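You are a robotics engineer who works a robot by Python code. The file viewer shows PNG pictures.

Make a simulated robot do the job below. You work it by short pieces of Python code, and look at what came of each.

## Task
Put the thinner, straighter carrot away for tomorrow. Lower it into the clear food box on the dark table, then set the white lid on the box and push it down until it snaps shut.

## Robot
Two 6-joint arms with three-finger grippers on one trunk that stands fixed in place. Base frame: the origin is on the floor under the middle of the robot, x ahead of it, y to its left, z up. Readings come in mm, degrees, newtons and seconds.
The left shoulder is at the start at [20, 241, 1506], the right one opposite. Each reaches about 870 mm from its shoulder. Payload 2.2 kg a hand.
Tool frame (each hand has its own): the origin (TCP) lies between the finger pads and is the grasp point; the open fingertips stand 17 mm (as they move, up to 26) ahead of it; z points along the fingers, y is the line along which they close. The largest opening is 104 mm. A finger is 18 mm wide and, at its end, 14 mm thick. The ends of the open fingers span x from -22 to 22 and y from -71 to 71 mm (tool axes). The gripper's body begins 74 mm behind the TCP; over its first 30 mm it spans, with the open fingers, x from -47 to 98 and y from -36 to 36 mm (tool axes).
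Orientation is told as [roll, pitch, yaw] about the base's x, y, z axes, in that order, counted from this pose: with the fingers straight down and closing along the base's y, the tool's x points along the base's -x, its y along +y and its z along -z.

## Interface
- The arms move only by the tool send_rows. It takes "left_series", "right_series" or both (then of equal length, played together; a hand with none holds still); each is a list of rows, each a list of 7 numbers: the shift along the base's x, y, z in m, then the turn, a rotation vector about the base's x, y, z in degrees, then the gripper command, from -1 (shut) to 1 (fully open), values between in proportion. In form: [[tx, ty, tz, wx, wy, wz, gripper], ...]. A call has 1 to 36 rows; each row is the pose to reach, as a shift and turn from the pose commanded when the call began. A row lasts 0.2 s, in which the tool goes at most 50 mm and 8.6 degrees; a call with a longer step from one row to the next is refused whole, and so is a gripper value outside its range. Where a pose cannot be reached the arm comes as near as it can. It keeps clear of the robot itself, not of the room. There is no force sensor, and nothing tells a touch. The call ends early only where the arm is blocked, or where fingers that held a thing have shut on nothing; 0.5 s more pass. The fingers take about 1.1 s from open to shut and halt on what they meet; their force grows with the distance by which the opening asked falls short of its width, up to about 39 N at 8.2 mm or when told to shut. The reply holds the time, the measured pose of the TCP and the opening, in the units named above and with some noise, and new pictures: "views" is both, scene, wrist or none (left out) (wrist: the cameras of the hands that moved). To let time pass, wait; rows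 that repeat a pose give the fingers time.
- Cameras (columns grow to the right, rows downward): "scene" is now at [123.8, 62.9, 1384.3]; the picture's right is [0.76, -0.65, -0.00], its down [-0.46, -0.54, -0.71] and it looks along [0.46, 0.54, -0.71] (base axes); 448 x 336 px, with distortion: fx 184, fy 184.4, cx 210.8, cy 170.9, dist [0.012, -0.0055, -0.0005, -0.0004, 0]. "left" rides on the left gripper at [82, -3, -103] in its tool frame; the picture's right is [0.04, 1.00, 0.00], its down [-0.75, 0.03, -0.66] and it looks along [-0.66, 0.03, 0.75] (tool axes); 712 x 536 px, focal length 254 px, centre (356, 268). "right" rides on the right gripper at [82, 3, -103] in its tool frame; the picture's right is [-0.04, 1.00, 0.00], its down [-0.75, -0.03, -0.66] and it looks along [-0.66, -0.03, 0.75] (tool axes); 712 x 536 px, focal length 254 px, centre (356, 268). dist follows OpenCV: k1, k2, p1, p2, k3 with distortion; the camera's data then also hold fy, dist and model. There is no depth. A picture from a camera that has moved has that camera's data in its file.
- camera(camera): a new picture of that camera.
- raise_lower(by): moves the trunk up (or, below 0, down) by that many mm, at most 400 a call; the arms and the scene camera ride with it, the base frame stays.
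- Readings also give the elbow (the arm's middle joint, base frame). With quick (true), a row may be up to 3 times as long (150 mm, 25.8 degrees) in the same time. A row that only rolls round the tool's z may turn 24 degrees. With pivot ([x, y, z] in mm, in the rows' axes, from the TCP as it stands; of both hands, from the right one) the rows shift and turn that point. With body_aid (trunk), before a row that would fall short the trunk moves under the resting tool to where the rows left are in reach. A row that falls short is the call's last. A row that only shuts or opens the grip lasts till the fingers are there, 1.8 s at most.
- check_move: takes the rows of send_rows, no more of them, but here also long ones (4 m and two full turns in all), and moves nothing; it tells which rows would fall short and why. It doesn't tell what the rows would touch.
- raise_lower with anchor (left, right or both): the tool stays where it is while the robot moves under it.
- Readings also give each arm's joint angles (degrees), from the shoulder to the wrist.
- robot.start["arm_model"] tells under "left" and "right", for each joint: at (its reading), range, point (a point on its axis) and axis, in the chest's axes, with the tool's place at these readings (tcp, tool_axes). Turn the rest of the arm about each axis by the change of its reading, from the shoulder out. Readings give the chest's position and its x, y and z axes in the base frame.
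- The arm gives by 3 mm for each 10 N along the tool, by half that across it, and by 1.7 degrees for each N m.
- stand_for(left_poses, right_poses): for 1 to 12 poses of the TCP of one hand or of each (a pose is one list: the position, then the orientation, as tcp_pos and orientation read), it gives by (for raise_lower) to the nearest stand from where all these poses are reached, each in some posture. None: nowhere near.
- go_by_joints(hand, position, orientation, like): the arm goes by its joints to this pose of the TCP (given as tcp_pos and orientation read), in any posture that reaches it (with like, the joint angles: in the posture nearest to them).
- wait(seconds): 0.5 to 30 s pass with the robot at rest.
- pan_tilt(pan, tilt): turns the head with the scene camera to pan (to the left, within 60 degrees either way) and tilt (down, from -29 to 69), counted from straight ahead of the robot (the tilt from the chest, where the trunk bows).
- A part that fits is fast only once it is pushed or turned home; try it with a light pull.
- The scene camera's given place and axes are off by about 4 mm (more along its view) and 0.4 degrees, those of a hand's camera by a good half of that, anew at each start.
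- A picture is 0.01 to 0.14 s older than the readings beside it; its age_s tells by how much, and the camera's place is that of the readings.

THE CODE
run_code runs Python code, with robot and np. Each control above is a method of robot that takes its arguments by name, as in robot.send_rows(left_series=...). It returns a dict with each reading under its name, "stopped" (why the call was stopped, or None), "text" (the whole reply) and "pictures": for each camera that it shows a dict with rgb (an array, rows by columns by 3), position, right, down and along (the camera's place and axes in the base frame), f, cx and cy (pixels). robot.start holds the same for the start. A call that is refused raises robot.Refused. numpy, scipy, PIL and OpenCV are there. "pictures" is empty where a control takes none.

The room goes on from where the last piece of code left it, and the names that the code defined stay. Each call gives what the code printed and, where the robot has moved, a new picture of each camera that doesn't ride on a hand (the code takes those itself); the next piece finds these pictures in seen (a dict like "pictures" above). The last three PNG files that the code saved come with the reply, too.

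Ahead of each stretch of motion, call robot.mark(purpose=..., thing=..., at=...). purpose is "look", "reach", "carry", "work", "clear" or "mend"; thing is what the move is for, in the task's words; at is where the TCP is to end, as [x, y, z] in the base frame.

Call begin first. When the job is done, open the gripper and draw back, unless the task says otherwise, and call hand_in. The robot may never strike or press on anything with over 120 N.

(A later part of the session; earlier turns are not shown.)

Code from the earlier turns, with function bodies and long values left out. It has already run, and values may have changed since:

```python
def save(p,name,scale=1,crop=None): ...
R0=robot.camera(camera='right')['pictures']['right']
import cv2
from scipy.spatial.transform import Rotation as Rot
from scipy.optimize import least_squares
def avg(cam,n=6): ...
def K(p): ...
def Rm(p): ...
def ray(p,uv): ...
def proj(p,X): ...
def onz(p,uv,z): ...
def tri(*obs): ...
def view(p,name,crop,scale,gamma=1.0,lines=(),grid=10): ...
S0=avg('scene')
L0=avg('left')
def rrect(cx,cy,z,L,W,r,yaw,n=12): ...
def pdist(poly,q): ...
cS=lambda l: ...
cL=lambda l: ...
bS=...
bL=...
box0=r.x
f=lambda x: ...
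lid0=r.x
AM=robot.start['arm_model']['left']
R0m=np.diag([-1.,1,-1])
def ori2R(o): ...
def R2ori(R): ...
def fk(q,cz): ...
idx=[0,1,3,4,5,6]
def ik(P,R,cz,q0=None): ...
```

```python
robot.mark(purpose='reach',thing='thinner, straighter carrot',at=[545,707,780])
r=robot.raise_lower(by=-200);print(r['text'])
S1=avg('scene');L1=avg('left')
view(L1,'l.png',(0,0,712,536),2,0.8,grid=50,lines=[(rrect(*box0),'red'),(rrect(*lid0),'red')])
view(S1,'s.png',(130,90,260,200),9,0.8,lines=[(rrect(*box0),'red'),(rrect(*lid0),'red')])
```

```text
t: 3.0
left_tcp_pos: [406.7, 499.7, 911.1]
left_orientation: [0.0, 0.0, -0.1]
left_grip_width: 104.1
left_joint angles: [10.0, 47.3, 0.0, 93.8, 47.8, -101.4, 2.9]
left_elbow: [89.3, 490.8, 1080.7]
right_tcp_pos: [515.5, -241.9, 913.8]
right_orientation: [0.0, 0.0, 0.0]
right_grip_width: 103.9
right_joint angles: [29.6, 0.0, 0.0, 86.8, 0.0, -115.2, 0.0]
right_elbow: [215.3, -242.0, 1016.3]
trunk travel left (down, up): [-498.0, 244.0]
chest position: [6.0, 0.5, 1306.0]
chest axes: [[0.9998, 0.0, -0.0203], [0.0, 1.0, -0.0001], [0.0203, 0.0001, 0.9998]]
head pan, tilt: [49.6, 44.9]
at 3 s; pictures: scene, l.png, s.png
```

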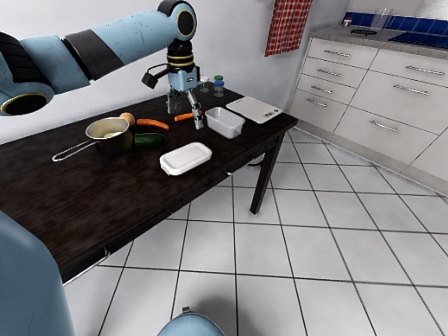

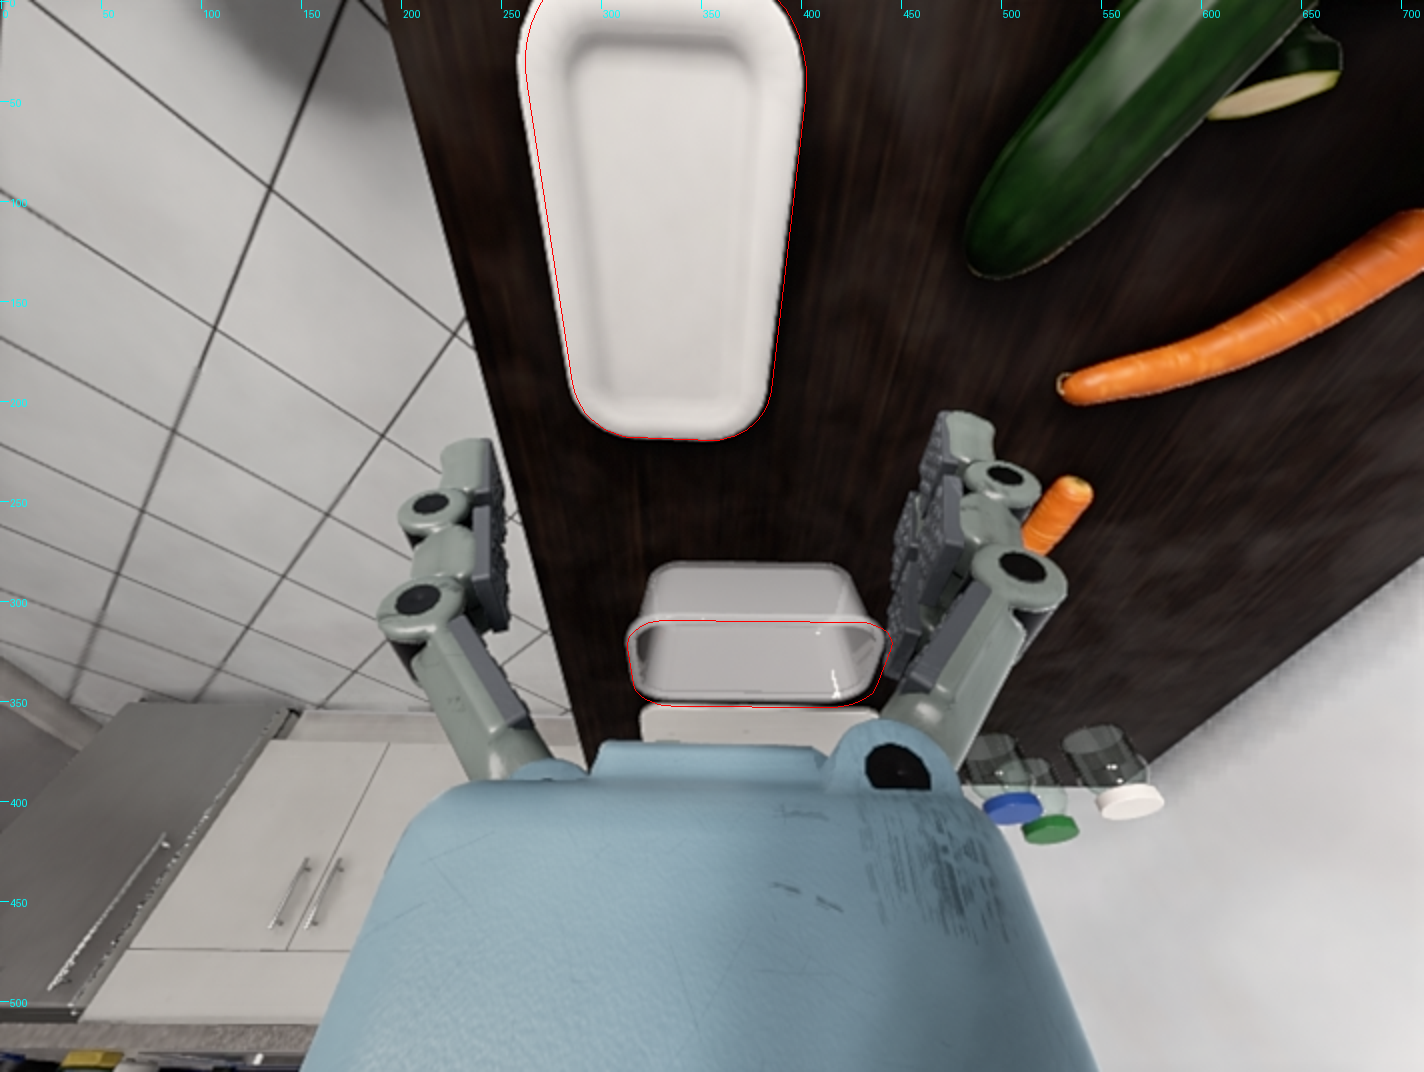

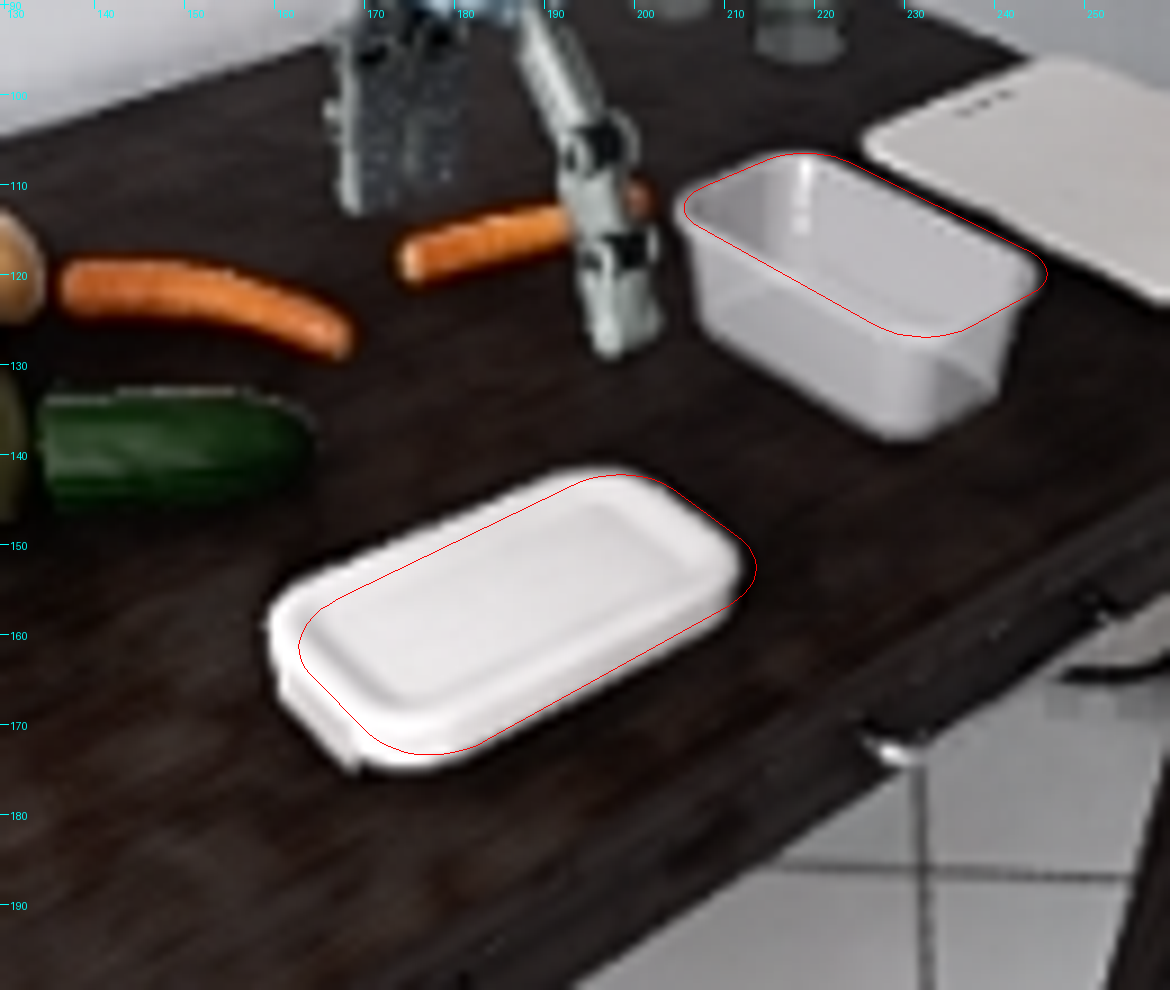

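```python
def contour(p,seed,thr,up=6):
    g=p['rgb'].mean(2).astype('float32')
    G=cv2.resize(g,None,fx=up,fy=up,interpolation=cv2.INTER_CUBIC)
    m=(G>thr).astype('uint8')
    cs,_=cv2.findContours(m,cv2.RETR_LIST,cv2.CHAIN_APPROX_NONE)
    s=((seed[0]+.5)*up,(seed[1]+.5)*up)
    cs=[c for c in cs if cv2.pointPolygonTest(c,s,False)>0]
    c=min(cs,key=cv2.contourArea)[:,0,:]
    return (c+.5)/up-.5
c0=contour(L0,(340,80),112);c1=contour(L1,(335,100),112);c1=c1[c1[:,1]>1]
print(L1['rgb'][100,262:276].mean(1),L1['rgb'][100,390:404].mean(1))
for z in(760,765,770,775,780,785):
    out=[]
    for p,c in((L0,c0),(L1,c1)):
        X=onz(p,c,z);m=(X[:,0]>340)&(X[:,0]<425)
        a=X[m&(X[:,1]<480)];b=X[m&(X[:,1]>480)]
        fa=np.polyfit(a[:,0]-380,a[:,1],1);fb=np.polyfit(b[:,0]-380,b[:,1],1)
        e=X[(abs(X[:,1]-480)<15)]
        out+= [fa[1],fb[1],fb[1]-fa[1],np.degrees(fa[0]),np.degrees(fb[0]),e[e[:,0]>400,0].mean(),e[:,0].min()]
    print(z,np.array(out))
view(L1,'l.png',(295,265,465,370),8,1.0)
view(L1,'l2.png',(490,160,600,290),8,0.8)
view(L0,'l3.png',(440,110,520,200),11,0.8)
```

```text
[  6.17   6.44   6.33   5.56   4.17   3.5   68.44 159.   213.11 209.89 204.83 204.11 204.83 204.28] [200.22 198.83 196.   181.67 153.5   74.11   0.89   0.72   2.33   2.11   3.11   3.22   3.89   3.89]
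760 [427.27 529.68 102.41   0.51  -0.49 470.39 295.19 424.19 529.11 104.92   0.84  -0.73 472.45 472.06]
765 [428.04 529.31 101.27   0.5   -0.48 468.8  295.53 425.63 528.45 102.83   0.84  -0.72 469.56 469.17]
770 [428.8  528.94 100.13   0.5   -0.48 467.21 295.87 427.07 527.79 100.72   0.85  -0.73 466.67 466.28]
775 [429.57 528.57  99.     0.49  -0.47 465.62 296.21 428.51 527.14  98.62   0.85  -0.73 463.78 463.4 ]
780 [430.33 528.2   97.87   0.48  -0.45 464.03 296.55 429.96 526.48  96.52   0.86  -0.72 460.88 460.51]
785 [431.1  527.83  96.73   0.48  -0.43 462.44 296.89 431.4  525.83  94.42   0.88  -0.71 457.99 457.62]
at 3 s; pictures: l.png, l2.png, l3.png
```

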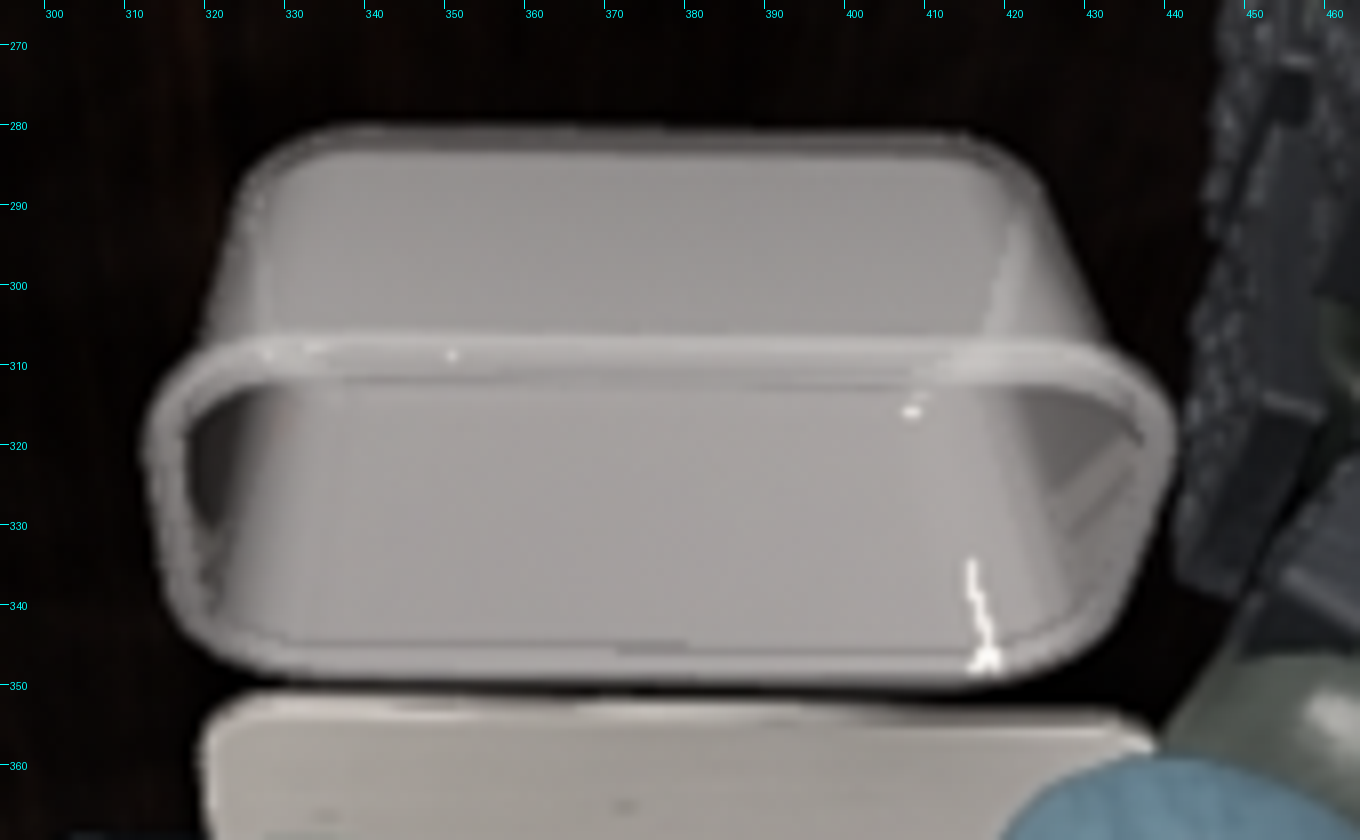

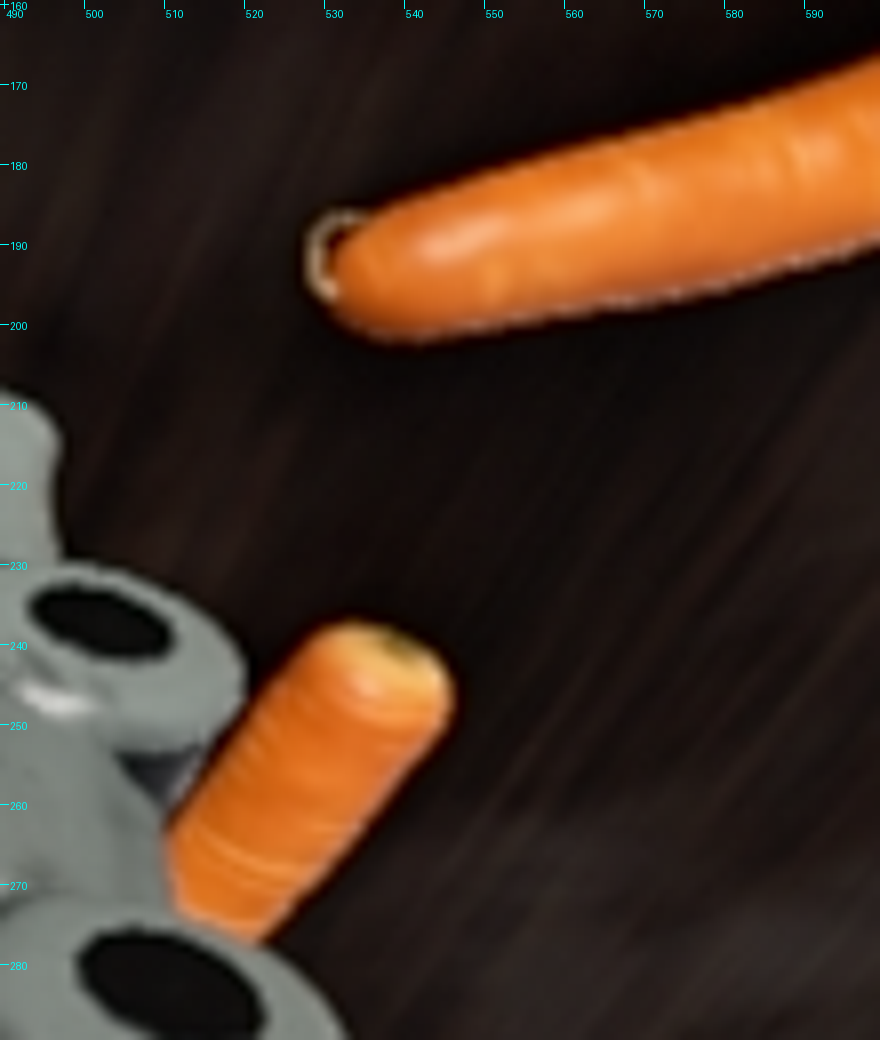

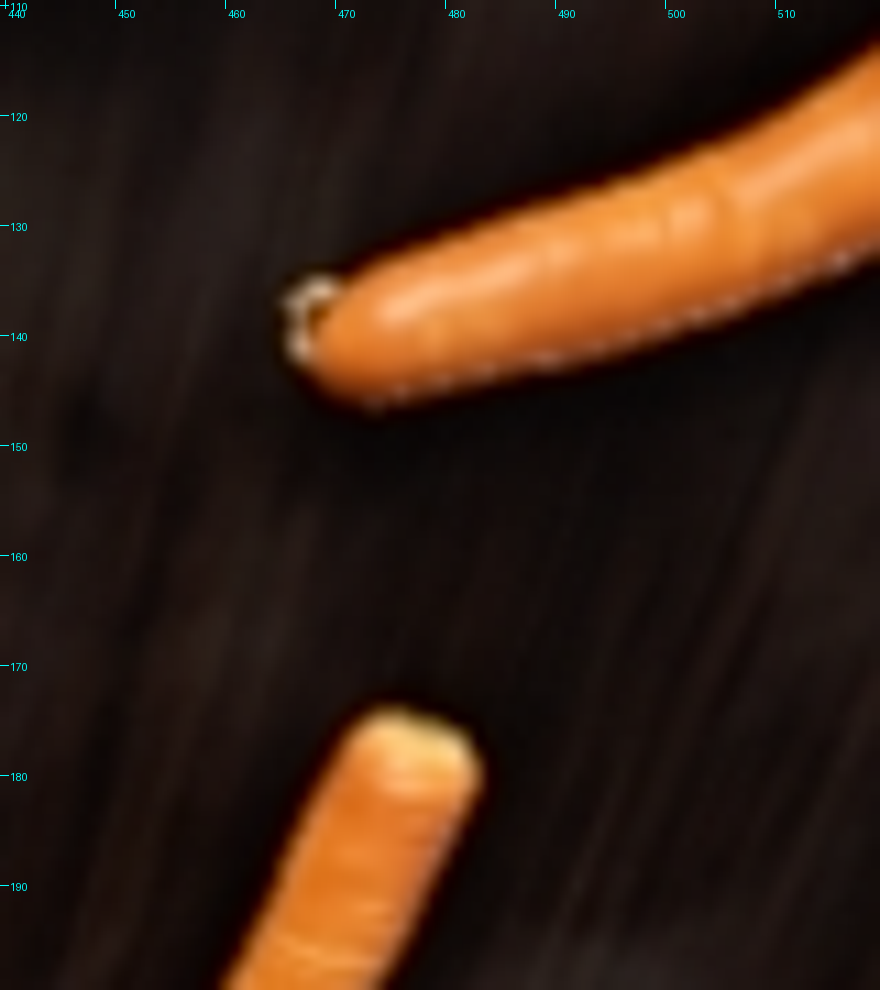

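```python
print(tri((L0,(477.3,177.3)),(L1,(537.5,242))),tri((L0,(467,141)),(L1,(530,195.5))))
print('box bottom near',tri((L0,(368,210.8)),(L1,(374,280.2))),'far rim',tri((L0,(369,262)),(L1,(374,350))),'near rim in',tri((L0,(370,225)),(L1,(376,312.5))))
def tedge(p,vs,u0):
    out=[]
    g=p['rgb'].mean(2)
    for v in vs:
        uv=proj(p,[[x,382,760] for x in range(280,920,20)]);u=int(np.interp(v,uv[:,1],uv[:,0]))
        s=g[v,u-7:u+8];d=-np.diff(s);k=d.argmax();w=d[max(k-2,0):k+3].clip(0);out.append((u-7+.5+(np.arange(max(k-2,0),max(k-2,0)+len(w))*w).sum()/w.sum(),v))
    return np.array(out)
e0=tedge(L0,range(10,310,30),0);e1=tedge(L1,[10,40,70,100,130,200,290,320,345],0)
for z in(755,760,765): print(z,onz(L0,e0,z).T[:2],onz(L1,e1,z).T[:2],sep='\n')
# motion helpers
cur={'P':np.array(r['left_tcp_pos'],float),'R':ori2R(r['left_orientation']),'g':1.0}
def gw(w): return float(np.clip(w/104*2-1,-1,1))
from scipy.interpolate import PchipInterpolator
def plan(wps,v=35,w=6.5,n=None):
    # wps: list of (P, orientation or R, grip); smooth path from cur, eased
    Ps=[cur['P']]+[np.array(a[0],float) for a in wps]
    Rs=[cur['R']]+[ori2R(a[1]) if np.ndim(a[1])==1 else a[1] for a in wps]
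    gs=[cur['g']]+[a[2] for a in wps]
    V=np.array([np.r_[P-cur['P'],np.degrees(Rot.from_matrix(R@cur['R'].T).as_rotvec()),g] for P,R,g in zip(Ps,Rs,gs)])
    d=np.diff(V,axis=0);s=np.r_[0,np.cumsum(np.maximum(np.maximum(np.linalg.norm(d[:,:3],axis=1)/v,np.linalg.norm(d[:,3:6],axis=1)/w),.05))]
    f=PchipInterpolator(s,V)
    n=n or max(2,int(np.ceil(s[-1]*1.3)))
    while True:
        t=np.arange(1,n+1)/n;u=.4*t+.6*(3*t*t-2*t**3);rows=f(u*s[-1]);dd=np.diff(np.r_[V[:1],rows],axis=0)
        if np.linalg.norm(dd[:,:3],axis=1).max()<48 and np.linalg.norm(dd[:,3:6],axis=1).max()<8.3: break
        n+=1
    rows[:,:3]/=1000;rows[:,6]=rows[:,6].clip(-1,1)
    return rows.tolist(),(Ps[-1],Rs[-1],gs[-1])
def brief(r): print({k:r[k] for k in('t','stopped','left_tcp_pos','left_orientation','left_grip_width','left_joint angles','left_elbow','chest position')})
def go(wps,**k):
    rows,end=plan(wps,**k)
    r=robot.send_rows(left_series=rows);brief(r)
    if r['stopped']: print(r['text']);cur.update(P=np.array(r['left_tcp_pos']),R=ori2R(r['left_orientation']),g=end[2])
    else: cur.update(P=end[0],R=end[1],g=end[2])
    return r
def chk(wps,**k):
    rows,end=plan(wps,**k);print(len(rows),robot.check_move(left_series=rows)['text'])
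chk([([505,665,880],[8,-14,-7],gw(50))])
```

```text
(array([494.3, 722.2, 760.6]), [0.3, 0.3]) (array([435.3, 683.1, 762.2]), [0.6, 0.6])
box bottom near (array([572.5, 530.9, 754. ]), [0.0, 0.0]) far rim (array([657.7, 536.2, 811.9]), [0.9, 0.9]) near rim in (array([567.9, 530.9, 815.5]), [1.1, 1.1])
755
[[295.41 323.81 355.66 391.67 432.7  479.88 534.74 599.17 676.1  769.48]
 [379.65 379.49 379.96 380.06 380.3  380.29 379.27 380.52 380.5  380.45]]
[[310.06 325.97 343.96 364.28 387.44 456.44 597.53 667.97 741.61]
 [375.09 378.31 378.34 378.34 378.34 378.42 378.24 378.19 378.21]]
760
[[295.75 323.84 355.34 390.96 431.54 478.2  532.47 596.19 672.28 764.65]
 [380.93 380.77 381.23 381.33 381.56 381.56 380.55 381.78 381.76 381.71]]
[[310.37 325.96 343.6  363.54 386.25 453.91 592.27 661.35 733.57]
 [377.43 380.59 380.62 380.62 380.62 380.7  380.53 380.48 380.5 ]]
765
[[296.08 323.86 355.01 390.24 430.37 476.53 530.19 593.21 668.47 759.81]
 [382.2  382.04 382.5  382.6  382.83 382.82 381.82 383.05 383.03 382.98]]
[[310.67 325.96 343.25 362.79 385.05 451.38 587.02 654.74 725.53]
 [379.78 382.88 382.9  382.91 382.9  382.99 382.81 382.77 382.79]]
8 every row is in reach
at 3 s; pictures: scene
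```

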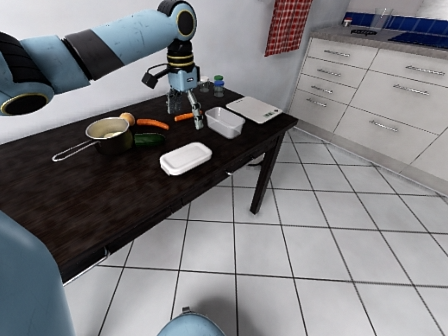

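```python
robot.mark(purpose='reach',thing='thinner, straighter carrot',at=[550,712,778])
r=go([([505,665,880],[8,-14,-7],gw(50))])
r=robot.raise_lower(by=-215,anchor='left');print(r['text'])
S2=avg('scene');L2=avg('left')
view(L2,'l.png',(0,0,712,536),2,0.8,grid=50)
view(S2,'s.png',(110,10,270,130),8,0.8)
```

```text
{'t': 5.0, 'stopped': None, 'left_tcp_pos': [502.3, 663.6, 878.1], 'left_orientation': [8.1, -14.0, -7.0], 'left_grip_width': 49.7, 'left_joint angles': [31.6, 44.5, 0.0, 49.9, 38.2, -73.4, -33.0], 'left_elbow': [173.5, 482.4, 1110.8], 'chest position': [6.2, 0.7, 1306.0]}
t: 8.8
left_tcp_pos: [504.6, 664.3, 878.7]
left_orientation: [8.3, -14.2, -6.9]
left_grip_width: 49.7
left_joint angles: [41.0, 61.0, 0.0, 74.5, 51.2, -98.9, -21.6]
left_elbow: [173.3, 540.4, 965.4]
right_tcp_pos: [500.3, -241.5, 648.3]
right_orientation: [-0.1, 5.6, 0.0]
right_grip_width: 103.9
right_joint angles: [29.7, 0.0, 0.0, 87.5, -0.1, -115.1, 0.0]
right_elbow: [211.0, -239.1, 781.6]
trunk travel left (down, up): [-283.0, 459.0]
chest position: [34.4, -0.2, 1091.1]
chest axes: [[0.9913, 0.0, -0.132], [0.0, 1.0, -0.0002], [0.132, 0.0002, 0.9913]]
head pan, tilt: [49.6, 44.9]
the right hand was carried 15.0 mm aside
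at 9 s; pictures: scene, l.png, s.png
```

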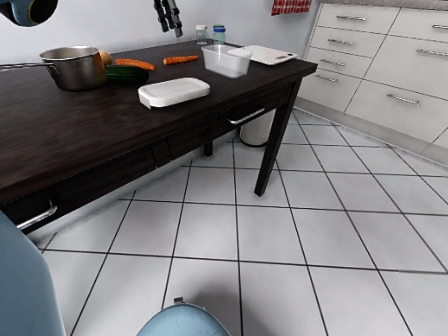

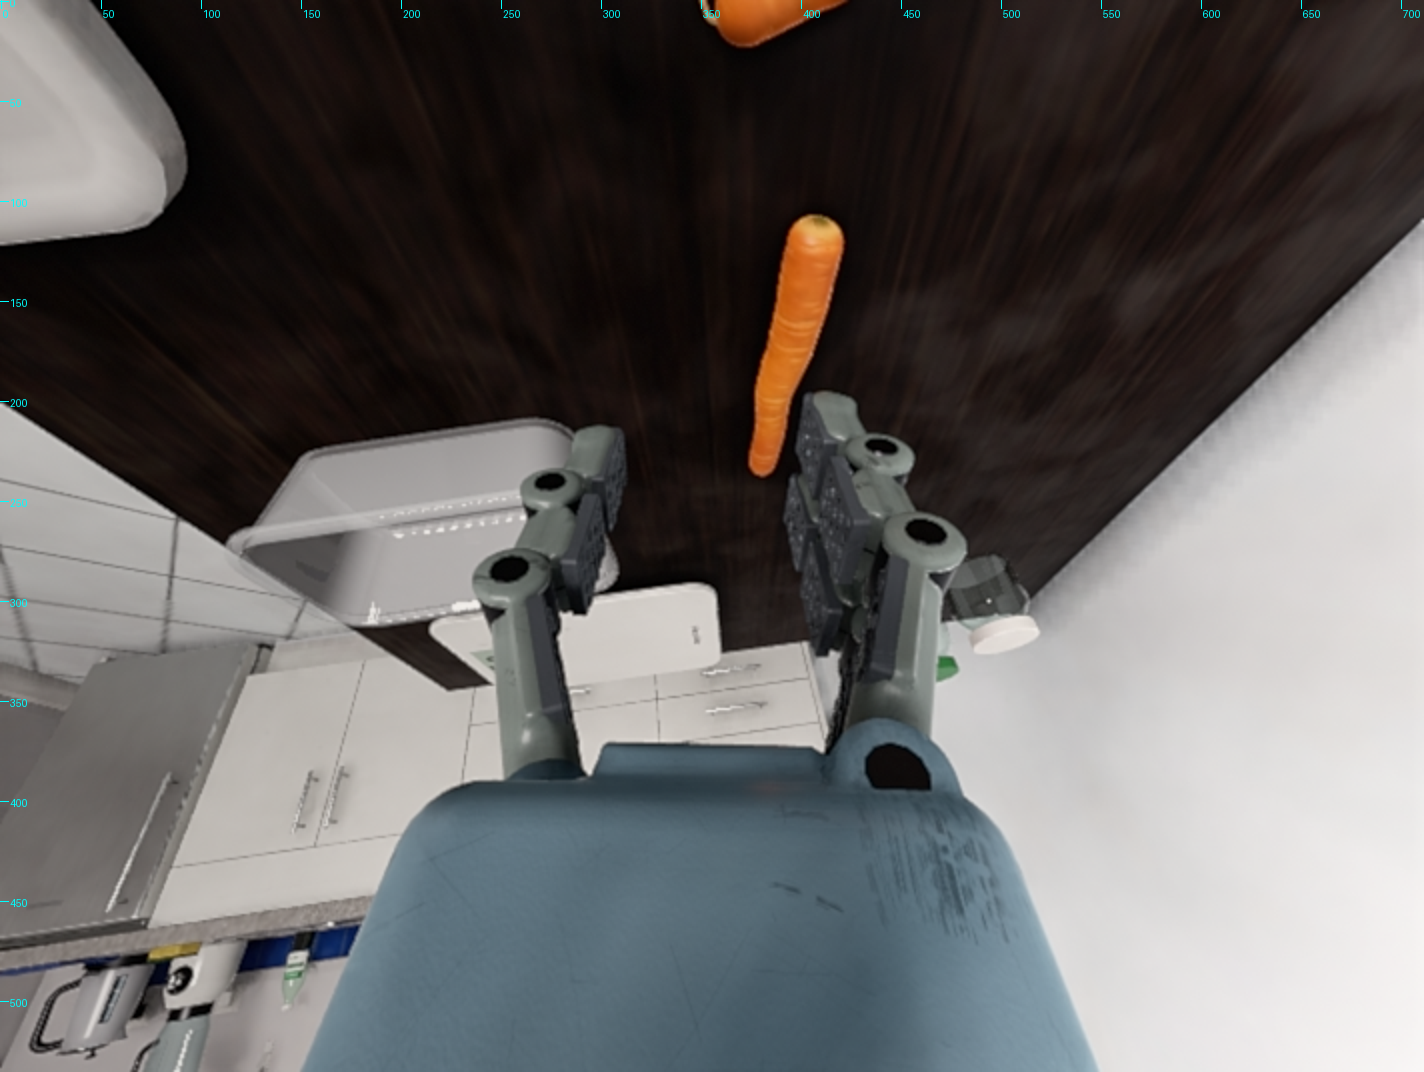

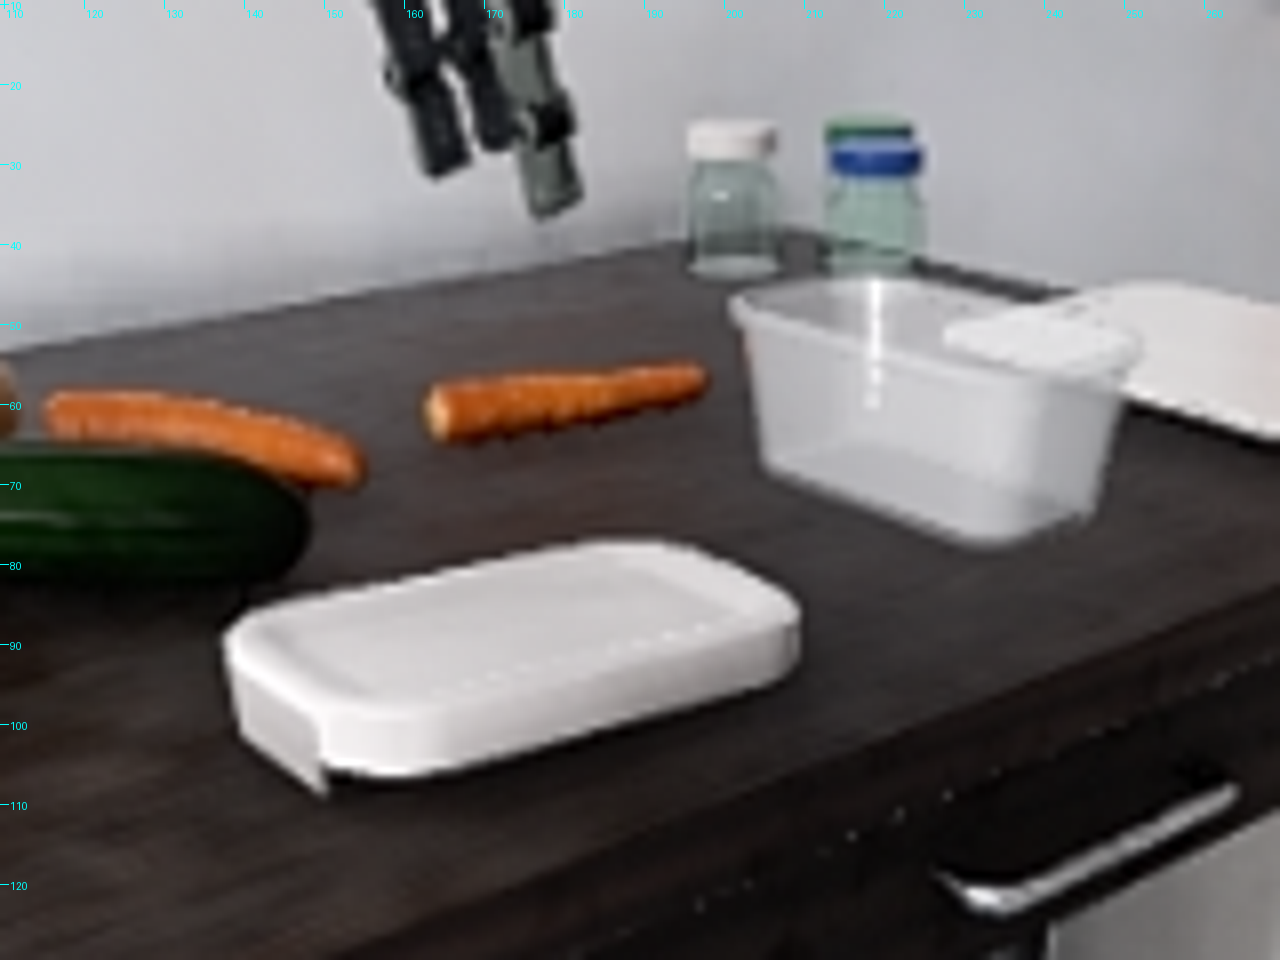

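```python
view(L2,'l.png',(340,95,450,250),7,0.8)
view(L2,'l2.png',(100,195,370,355),5,0.9)
print('thick',tri((L0,(478.5,176)),(L1,(539.5,239.8)),(L2,(410,110.3))))
print('tip',tri((L0,(447.8,236)),(L2,(380.7,231.5))))
print('corner',tri((L0,(307.5,317.7)),(L2,(223.5,344.5))),tri((L0,(307.5,317.7)),(L2,(223.5,344.5)),(R0,(604.5,283.7))))
print('logo',tri((L0,(407,302.5)),(L2,(347,316.5))))
print('S', tri((S0,(180.3,154.6)),(S1,(175,118.6)),(S2,(163.3,60.7))), tri((S2,(163.3,60.7)),(L2,(410,110.3))))
def omask(p):
    a=p['rgb'];return (a[...,0]-a[...,2]>70)&(a[...,0]>110)
def cline(p,seed):
    n,lab=cv2.connectedComponents(omask(p).astype('uint8'));m=lab==lab[seed[1],seed[0]]
    vs=np.where(m.any(1))[0];return np.array([(np.where(m[v])[0].mean(),v,m[v].sum()) for v in vs])
for p,seed in((L0,(461,207)),(L2,(395,170))):
    c=cline(p,seed);c=c[np.linspace(0,len(c)-1,11).astype(int)];X=onz(p,c[:,:2],761);dep=(X-p['position'])@p['along']
    print(np.c_[X[:,:2],c[:,2]*dep/p['f']].T)
```

```text
thick (array([490.3, 720.6, 763.8]), [1.3, 0.9, 1.2])
tip (array([618.2, 702.1, 764.9]), [0.3, 0.3])
corner (array([916.1, 381.4, 756.5]), [1.2, 1.2]) (array([917.1, 381. , 756. ]), [1.1, 1.2, 0.2])
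logo (array([817.2, 647.5, 776.2]), [1.5, 1.5])
S (array([475. , 713.1, 780.6]), [0.9, 1.3, 0.4]) (array([479.5, 715.3, 780.7]), [3.5, 3.5])
[[490.   500.78 512.18 523.9  538.17 550.8  563.92 579.75 593.81 608.42 626.06]
 [716.6  721.33 719.75 719.05 716.14 714.38 711.58 709.36 708.41 706.39 706.06]
 [  8.95  25.46  25.87  24.41  24.89  25.31  23.76  18.19  20.57  16.75  10.7 ]]
[[490.43 499.23 509.08 519.84 531.52 544.25 558.02 573.36 590.83 610.17 632.18]
 [716.85 719.43 718.19 717.28 715.83 713.78 710.05 706.97 706.27 704.33 703.37]
 [  4.43  21.5   22.39  22.53  21.81  21.93  21.07  18.13  15.96  15.78   3.6 ]]
at 9 s; pictures: l.png, l2.png
```

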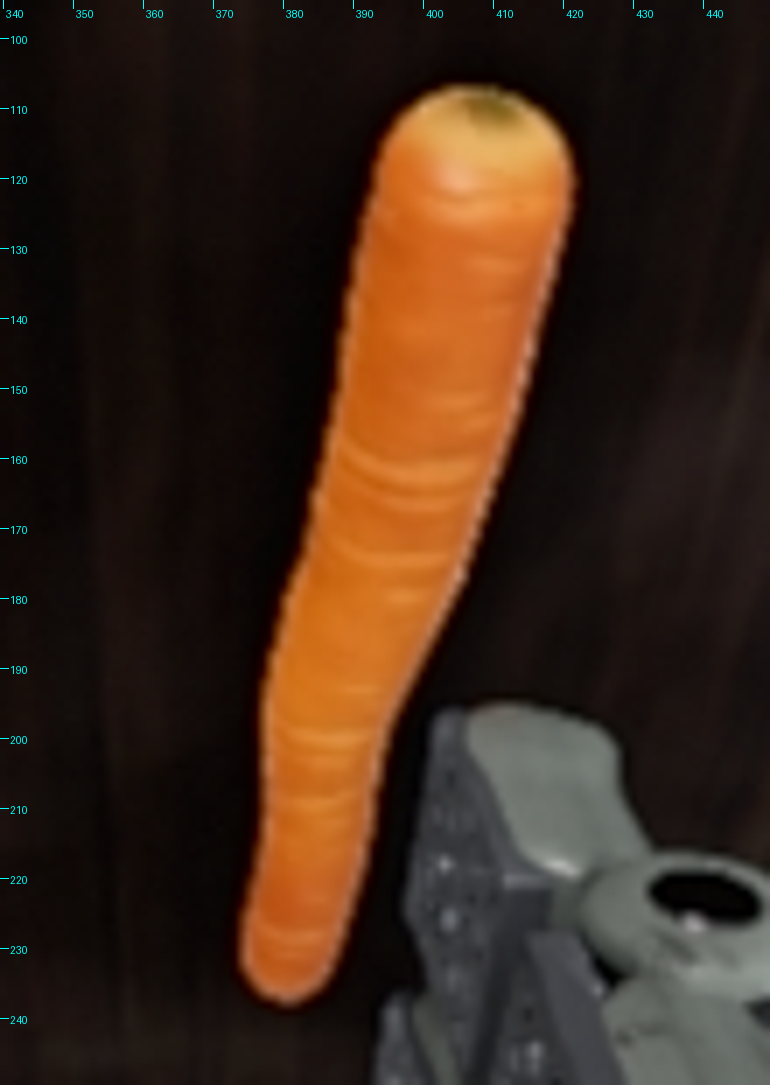

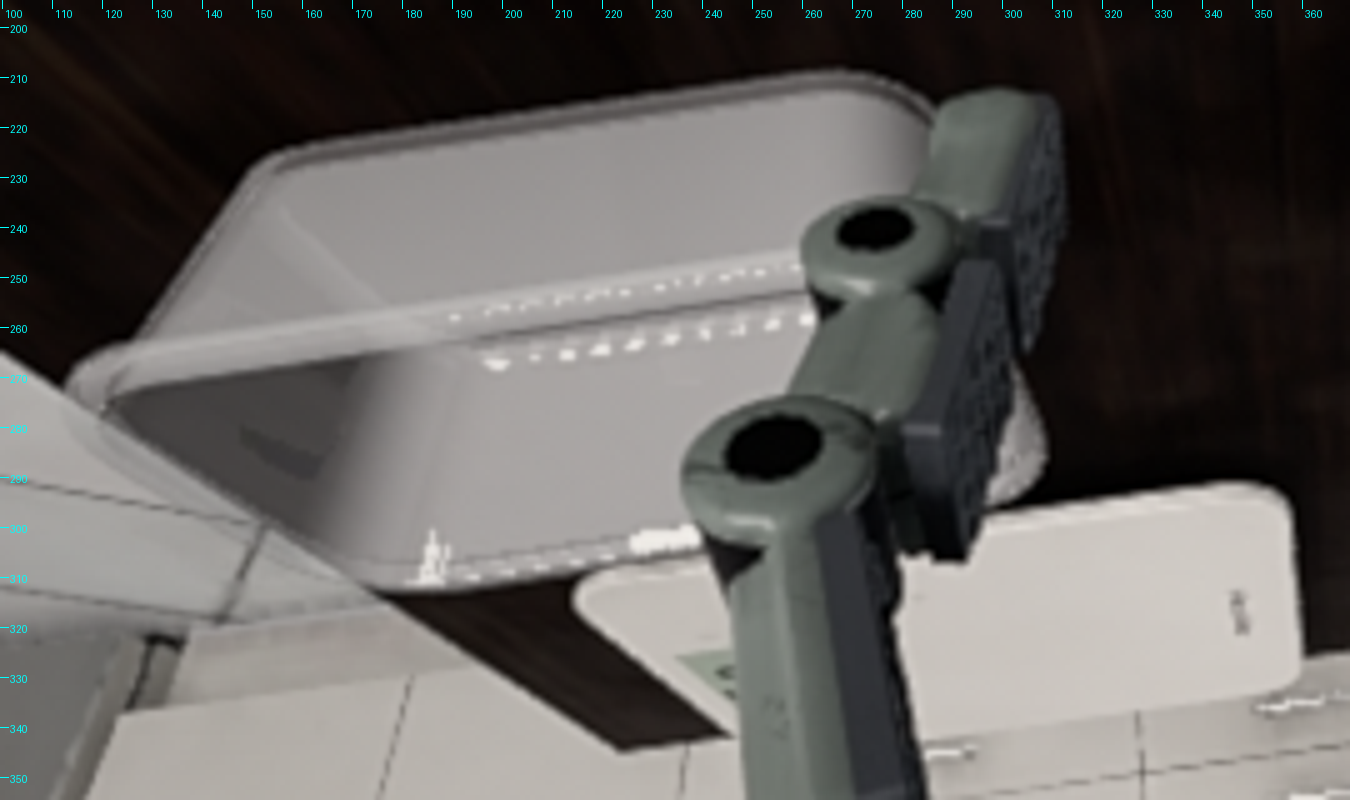

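```python
def corr(p,e,hand=True):
    q=dict(p);R=Rm(p);u,_,vt=np.linalg.svd(R);R=u@vt
    q['position']=p['position']+np.array(e[:3])@R
    R2=Rot.from_rotvec(np.radians(e[3:6])).as_matrix()@R
    q['right'],q['down'],q['along']=R2
    q['cx']=p['cx']-.5;q['cy']=p['cy']-.5
    return q
def hull(uv):
    h=cv2.convexHull(uv.astype('float32'),returnPoints=False)[:,0];h=uv[h];return np.r_[h,h[:1]]
def boxrings(b):
    cx,cy,yaw,zt,zr,L,W,r,Lb,Wb,rb,t=b
    return [rrect(cx,cy,zr,L,W,r,yaw),rrect(cx,cy,zr-t,L,W,r,yaw),rrect(cx,cy,zt,Lb,Wb,rb,yaw)]
def lidrings(sh,P,R):
    L,W,r,h,c=sh
    rs=[rrect(0,0,0,L,W,r,0),rrect(0,0,h-c,L,W,r,0),rrect(0,0,h-.3*c,L-.6*c,W-.6*c,r-.3*c,0),rrect(0,0,h,L-2*c,W-2*c,r-c,0)]
    return [a@R.T+P for a in rs]
E=lambda o:Rot.from_euler('xyz',o,degrees=True).as_matrix()
cv=lambda l,crop,s:np.array(l,float)/s+np.array(crop)-.5
V={'L0':L0,'L1':L1,'L2':L2,'S0':S0,'S1':S1,'S2':S2}
rimobs={'L0':bL,'S0':bS[:8],
 'L1':cv([(139,450),(155,392),(195,355),(300,334),(500,332),(800,334),(1050,339),(1130,360),(1178,435),(1150,540),(1115,620),(1060,665),(950,689),(700,685),(400,682),(250,668),(175,620),(152,540)],(295,265),8),
 'L2':cv([(64,388),(85,358),(200,330),(500,290),(750,255),(1047,450),(1030,485),(1030,395),(450,590),(600,565)],(100,195),5),
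 'S1':cv([(673,205),(700,180),(800,150),(930,200),(1043,268)],(130,90),9),
 'S2':cv([(728,305),(760,285),(870,276),(1140,345)],(110,10),8)}
botobs={'L0':cL([(185,380),(230,359),(420,358),(600,360),(650,380)]),
 'L1':cv([(245,175),(280,142),(350,124),(650,126),(950,131),(1010,155),(1040,190)],(295,265),8),
 'L2':cv([(255,168),(290,146),(550,108),(800,72),(860,70),(920,100)],(100,195),5),
 'S0':cS([(590,335),(700,420),(800,480),(870,452)]),'S1':cv([(710,335),(800,388),(900,441),(980,408)],(130,90),9),'S2':cv([(770,472),(870,512),(985,546),(1080,522)],(110,10),8)}
c0=contour(L0,(340,80),105);c0=c0[c0[:,1]>22][::40];c1=contour(L1,(335,100),105);c1=c1[c1[:,1]>1][::50]
c2=contour(L2,(40,70),50);c2=c2[(c2[:,0]>2)&(c2[:,1]>2)][::40]
lidobs={'L0':c0,'L1':c1,'L2':c2,
 'S1':cv([(266,620),(290,580),(420,520),(540,474),(600,466),(680,495),(740,560),(725,620),(600,690),(470,758),(410,772)],(130,90),9),
 'S2':cv([(223,640),(260,607),(400,578),(560,545),(640,540),(730,562),(800,610),(790,670),(620,725),(470,767),(390,776)],(110,10),8)}
ptobs=[{'L0':(478.5,176),'L1':(539.5,239.8),'L2':(409.3,109.8),'S2':(163.3,60.7)},
 {'L0':(447.8,236),'L2':(380.7,231.5),'S0':(201.8,146.2),'S2':(196.5,56.6)},
 {'L0':(307.5,317.7),'L2':(223.5,344.8),'S0':(284.5,153.5)},
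 {'L0':(406.7,302.5),'L2':(347.7,317),'S0':(235,135.2),'S1':(239,101)},
 {'L0':(467,141),'L1':(530,195.5)}]
X0=[tri(*[(V[k],uv) for k,uv in o.items()])[0] for o in ptobs]
def unpack(x): return x[:6],x[6:12],x[12:24],x[24:29],x[29:35],x[35:].reshape(-1,3)
def res(x):
    eL,eS,b,sh,lp,X=unpack(x);C={k:corr(p,eL if k[0]=='L' else eS) for k,p in V.items()}
    out=[eL/[1.5,1.5,2,.18,.18,.18],eS/[3,3,5,.3,.3,.3]];br=boxrings(b);lr=np.vstack(lidrings(sh,lp[:3],E(lp[3:])))
    for k,o in rimobs.items(): out.append(pdist(hull(proj(C[k],np.r_[br[0],br[1]])),o)/.5)
    for k,o in botobs.items(): out.append(pdist(proj(C[k],br[2]),o)/.5)
    for k,o in lidobs.items(): out.append(pdist(hull(proj(C[k],lr)),o)/(.8 if k[0]=='L' else .5))
    for Xi,o in zip(X,ptobs):
        for k,uv in o.items(): out.append((proj(C[k],Xi)[0]-uv)/.6)
    return np.concatenate(out)
x0=np.r_[np.zeros(12),[608,536,91,754,815,163,93,25,145,75,18,4],[170,99,28,20,4],[381,478,759,0,3.5,0],np.ravel(X0)]
sol=least_squares(res,x0,loss='soft_l1',x_scale='jac',max_nfev=60,diff_step=None)
for a in unpack(sol.x):print(a)
print(np.sqrt((sol.fun**2).mean()));sd=np.sqrt(np.diag(np.linalg.pinv(sol.jac.T@sol.jac)));print(sd[:35])
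eL,eS,B,SH,LP,XX=unpack(sol.x)
ln=[(a,'red') for a in boxrings(B)]+[(a,'lime') for a in lidrings(SH,LP[:3],E(LP[3:]))[::3]]
view(corr(S2,eS),'s.png',(110,10,270,130),8,0.8,lines=ln);view(corr(L2,eL),'l.png',(0,0,450,350),3,0.8,lines=ln,grid=50)
```

```text
[-0.58 -1.12 -3.23 -0.32  0.53  0.12]
[-0.46  1.69 11.37  0.08 -0.53 -0.07]
[605.   530.47  91.44 758.3  813.96 165.51  93.27  27.18 144.77  78.03  22.25   2.38]
[170.98  99.29  30.87  17.1    1.95]
[376.4  475.2  761.02   0.24   3.08  -0.39]
[[486.43 716.89 764.14]
 [616.63 699.52 762.08]
 [913.   375.47 755.85]
 [817.39 643.85 773.07]
 [430.79 677.41 765.78]]
0.5703085905407226
[1.49 1.48 2.25 0.09 0.11 0.13 2.15 2.52 2.43 0.15 0.19 0.18 2.2  1.58 0.3  2.12 2.02 0.7  1.28 1.26 2.18 1.72 2.37 0.91 1.01 0.45 0.83 1.55 2.16
 1.93 1.5  2.15 0.59 0.4  0.21]
at 9 s; pictures: s.png, l.png
```

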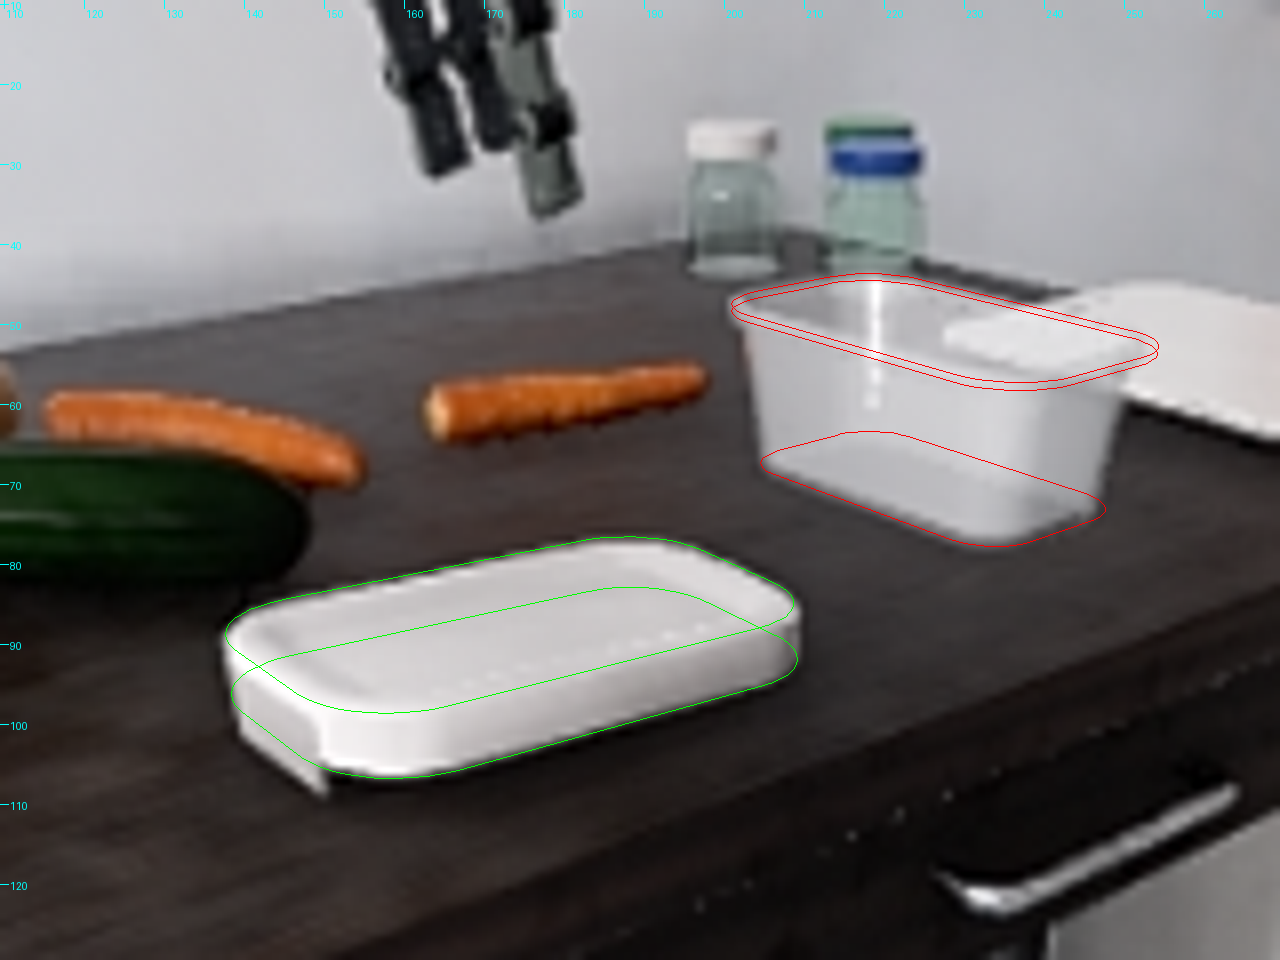

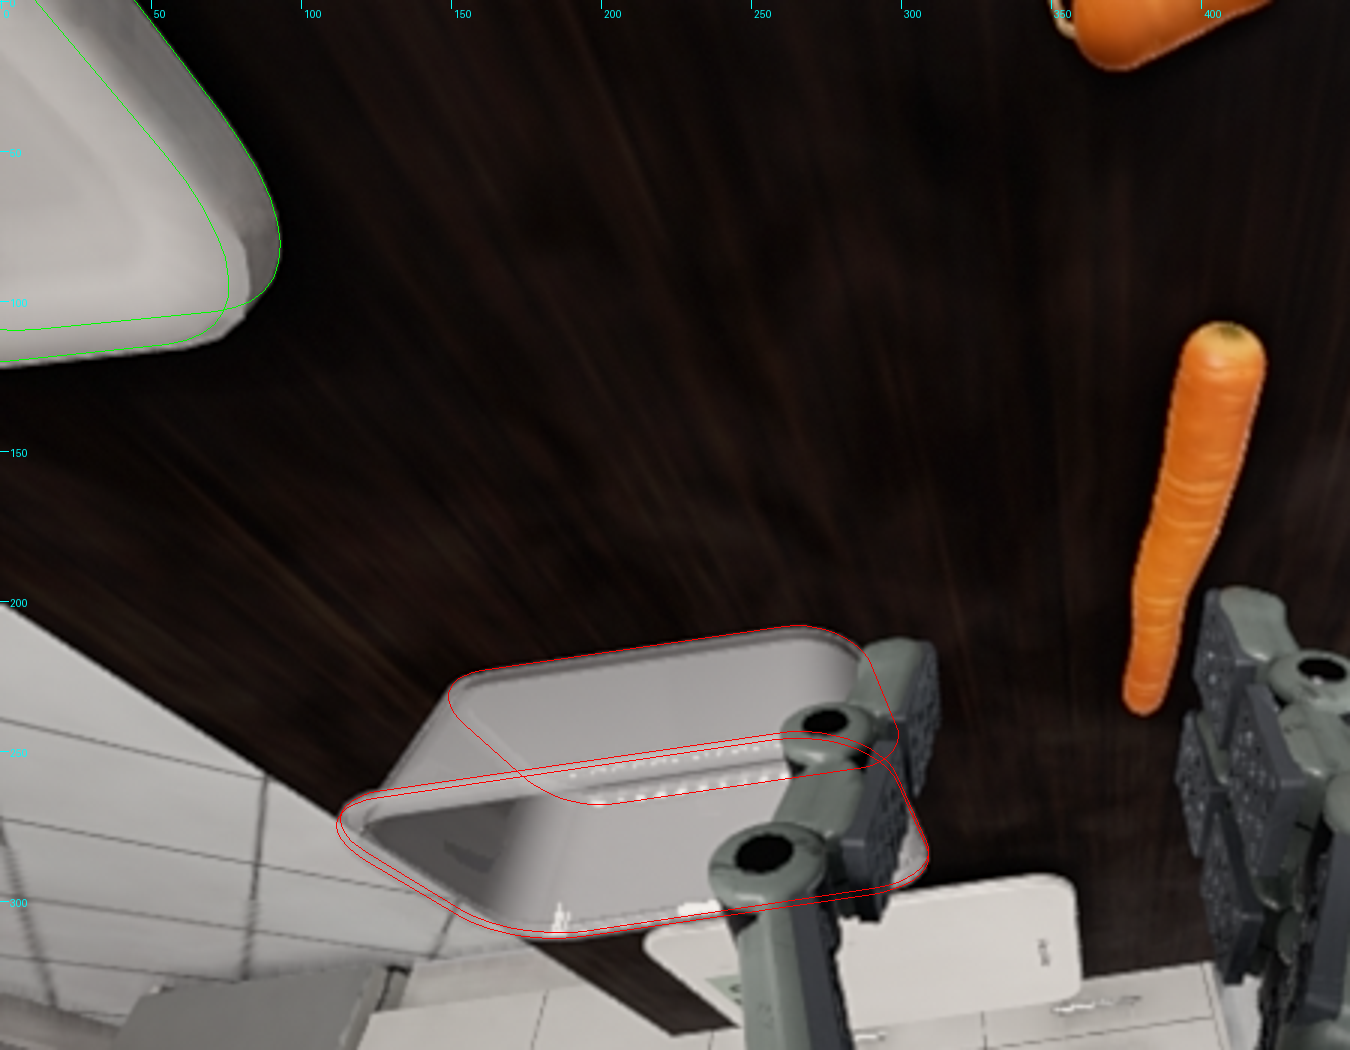

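```python
def state():
    r=robot.camera(camera='left');return r
rr=state();print(rr.keys())
def tool_cam(p,P,R):
    q=dict(p);q['position']=(p['position']-P)@R
    for k in('right','down','along'):q[k]=p[k]@R
    return q
T0=tool_cam(L0,np.array([406.4,500.7,1110.4]),ori2R([0,0,-.1]));print({k:v for k,v in T0.items() if k!='rgb'})
T1=tool_cam(L1,np.array([406.7,499.7,911.1]),ori2R([0,0,-.1]));print(T1['position'])
T2=tool_cam(L2,np.array(r['left_tcp_pos']),ori2R(r['left_orientation']));print({k:v for k,v in T2.items() if k!='rgb'})
def onx(p,uv,x):
    d=ray(p,uv);return p['position']+d*(x-p['position'][0])/d[0]
for e in(np.zeros(6),eL):
    T=corr(T2,e)
    print(onx(T,(246,220),9),onx(T,(470,206),22),onx(T,(311,214),9),onx(T,(402,196.5),22))
CH={'p':np.array(r['chest position']),'R':np.array(r['chest axes']).T}
def ik2(P,R,q0=[60,40,0,50,30,-100,0],ch=None):
    ch=ch or CH
    Pc=ch['R'].T@(np.array(P,float)-ch['p'])+[.5,0,0]
    q,e,el=ik(Pc,ch['R'].T@R,0,q0);return q.round(0),round(e,1),(ch['R']@el+ch['p']).round(0)
for P,o in[([549,707,784],[7,-7,-8]),([549,707,784],[5,-9,-8]),([549,707,784],[4,-12,-8]),([549,707,784],[6,-10,-8]),([549,707,860],[6,-10,-8]),([580,620,870],[3,-10,40]),([605,531,860],[0,-10,91]),([605,531,787],[0,-10,91]),([500,500,860],[0,-5,45]),([376,476,850],[0,3,0]),([376,476,785],[0,3,0]),([490,520,865],[0,0,45]),([605,531,860],[0,0,91])]:
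    print(P,o,*ik2(P,ori2R(o)))
view(L2,'l.png',(225,185,495,345),5,0.8);view(L0,'l2.png',(180,190,545,345),4,0.8)
```

```text
dict_keys(['stopped', 'text', 'taken', 'pictures'])
{'position': array([  80.39,   -4.34, -103.3 ]), 'right': array([ 0.04,  1.  , -0.  ]), 'down': array([-0.75,  0.03, -0.66]), 'along': array([-0.66,  0.03,  0.75]), 'f': 254.3, 'cx': 356.0, 'cy': 268.0, 'age_s': 0.021}
[  81.09   -3.34 -102.6 ]
{'position': array([  81.18,   -3.1 , -104.19]), 'right': array([0.04, 1.  , 0.  ]), 'down': array([-0.75,  0.03, -0.66]), 'along': array([-0.66,  0.02,  0.76]), 'f': 254.3, 'cx': 356.0, 'cy': 268.0, 'age_s': 0.026}
[  9.   -59.25  14.99] [22.   57.37 14.6 ] [  9.   -25.79  23.83] [22.   23.58 22.71]
[  9.   -64.35  19.57] [22.   58.72 20.42] [  9.   -29.14  28.97] [22.   23.05 29.12]
[549, 707, 784] [7, -7, -8] [ 65.  45.   0.  32.  23. -87. -45.] 0.0 [274. 484. 982.]
[549, 707, 784] [5, -9, -8] [ 65.  46.   0.  31.  26. -87. -46.] 0.0 [272. 487. 986.]
[549, 707, 784] [4, -12, -8] [ 62.  47.   0.  34.  31. -86. -45.] 0.0 [261. 493. 978.]
[549, 707, 784] [6, -10, -8] [ 62.  47.   0.  35.  28. -87. -44.] 0.0 [264. 490. 975.]
[549, 707, 860] [6, -10, -8] [ 67.  48.   0.  40.  26. -96. -43.] 0.0 [268. 496. 999.]
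[580, 620, 870] [3, -10, 40] [  64.   39.    0.   55.   17. -107.   14.] 0.0 [292. 458. 966.]
[605, 531, 860] [0, -10, 91] [  65.   28.    0.   58.    6. -114.   70.] 0.0 [325. 402. 951.]
[605, 531, 787] [0, -10, 91] [  59.   27.    0.   55.    8. -106.   72.] 0.0 [312. 399. 923.]
[500, 500, 860] [0, -5, 45] [  36.   50.    0.   96.   49. -115.   49.] 25.8 [186. 502. 907.]
[376, 476, 850] [0, 3, 0] [  11.   79.    0.  114.   83. -100.   24.] 0.0 [  88.  578. 1025.]
[376, 476, 785] [0, 3, 0] [  7.  70.   0. 112.  72. -99.  21.] 0.0 [ 83. 563. 970.]
[490, 520, 865] [0, 0, 45] [  36.   54.    0.   93.   56. -115.   48.] 30.2 [177. 517. 924.]
[605, 531, 860] [0, 0, 91] [  68.   31.    0.   50.   16. -114.   70.] 0.0 [327. 416. 971.]
at 9 s; pictures: l.png, l2.png
```

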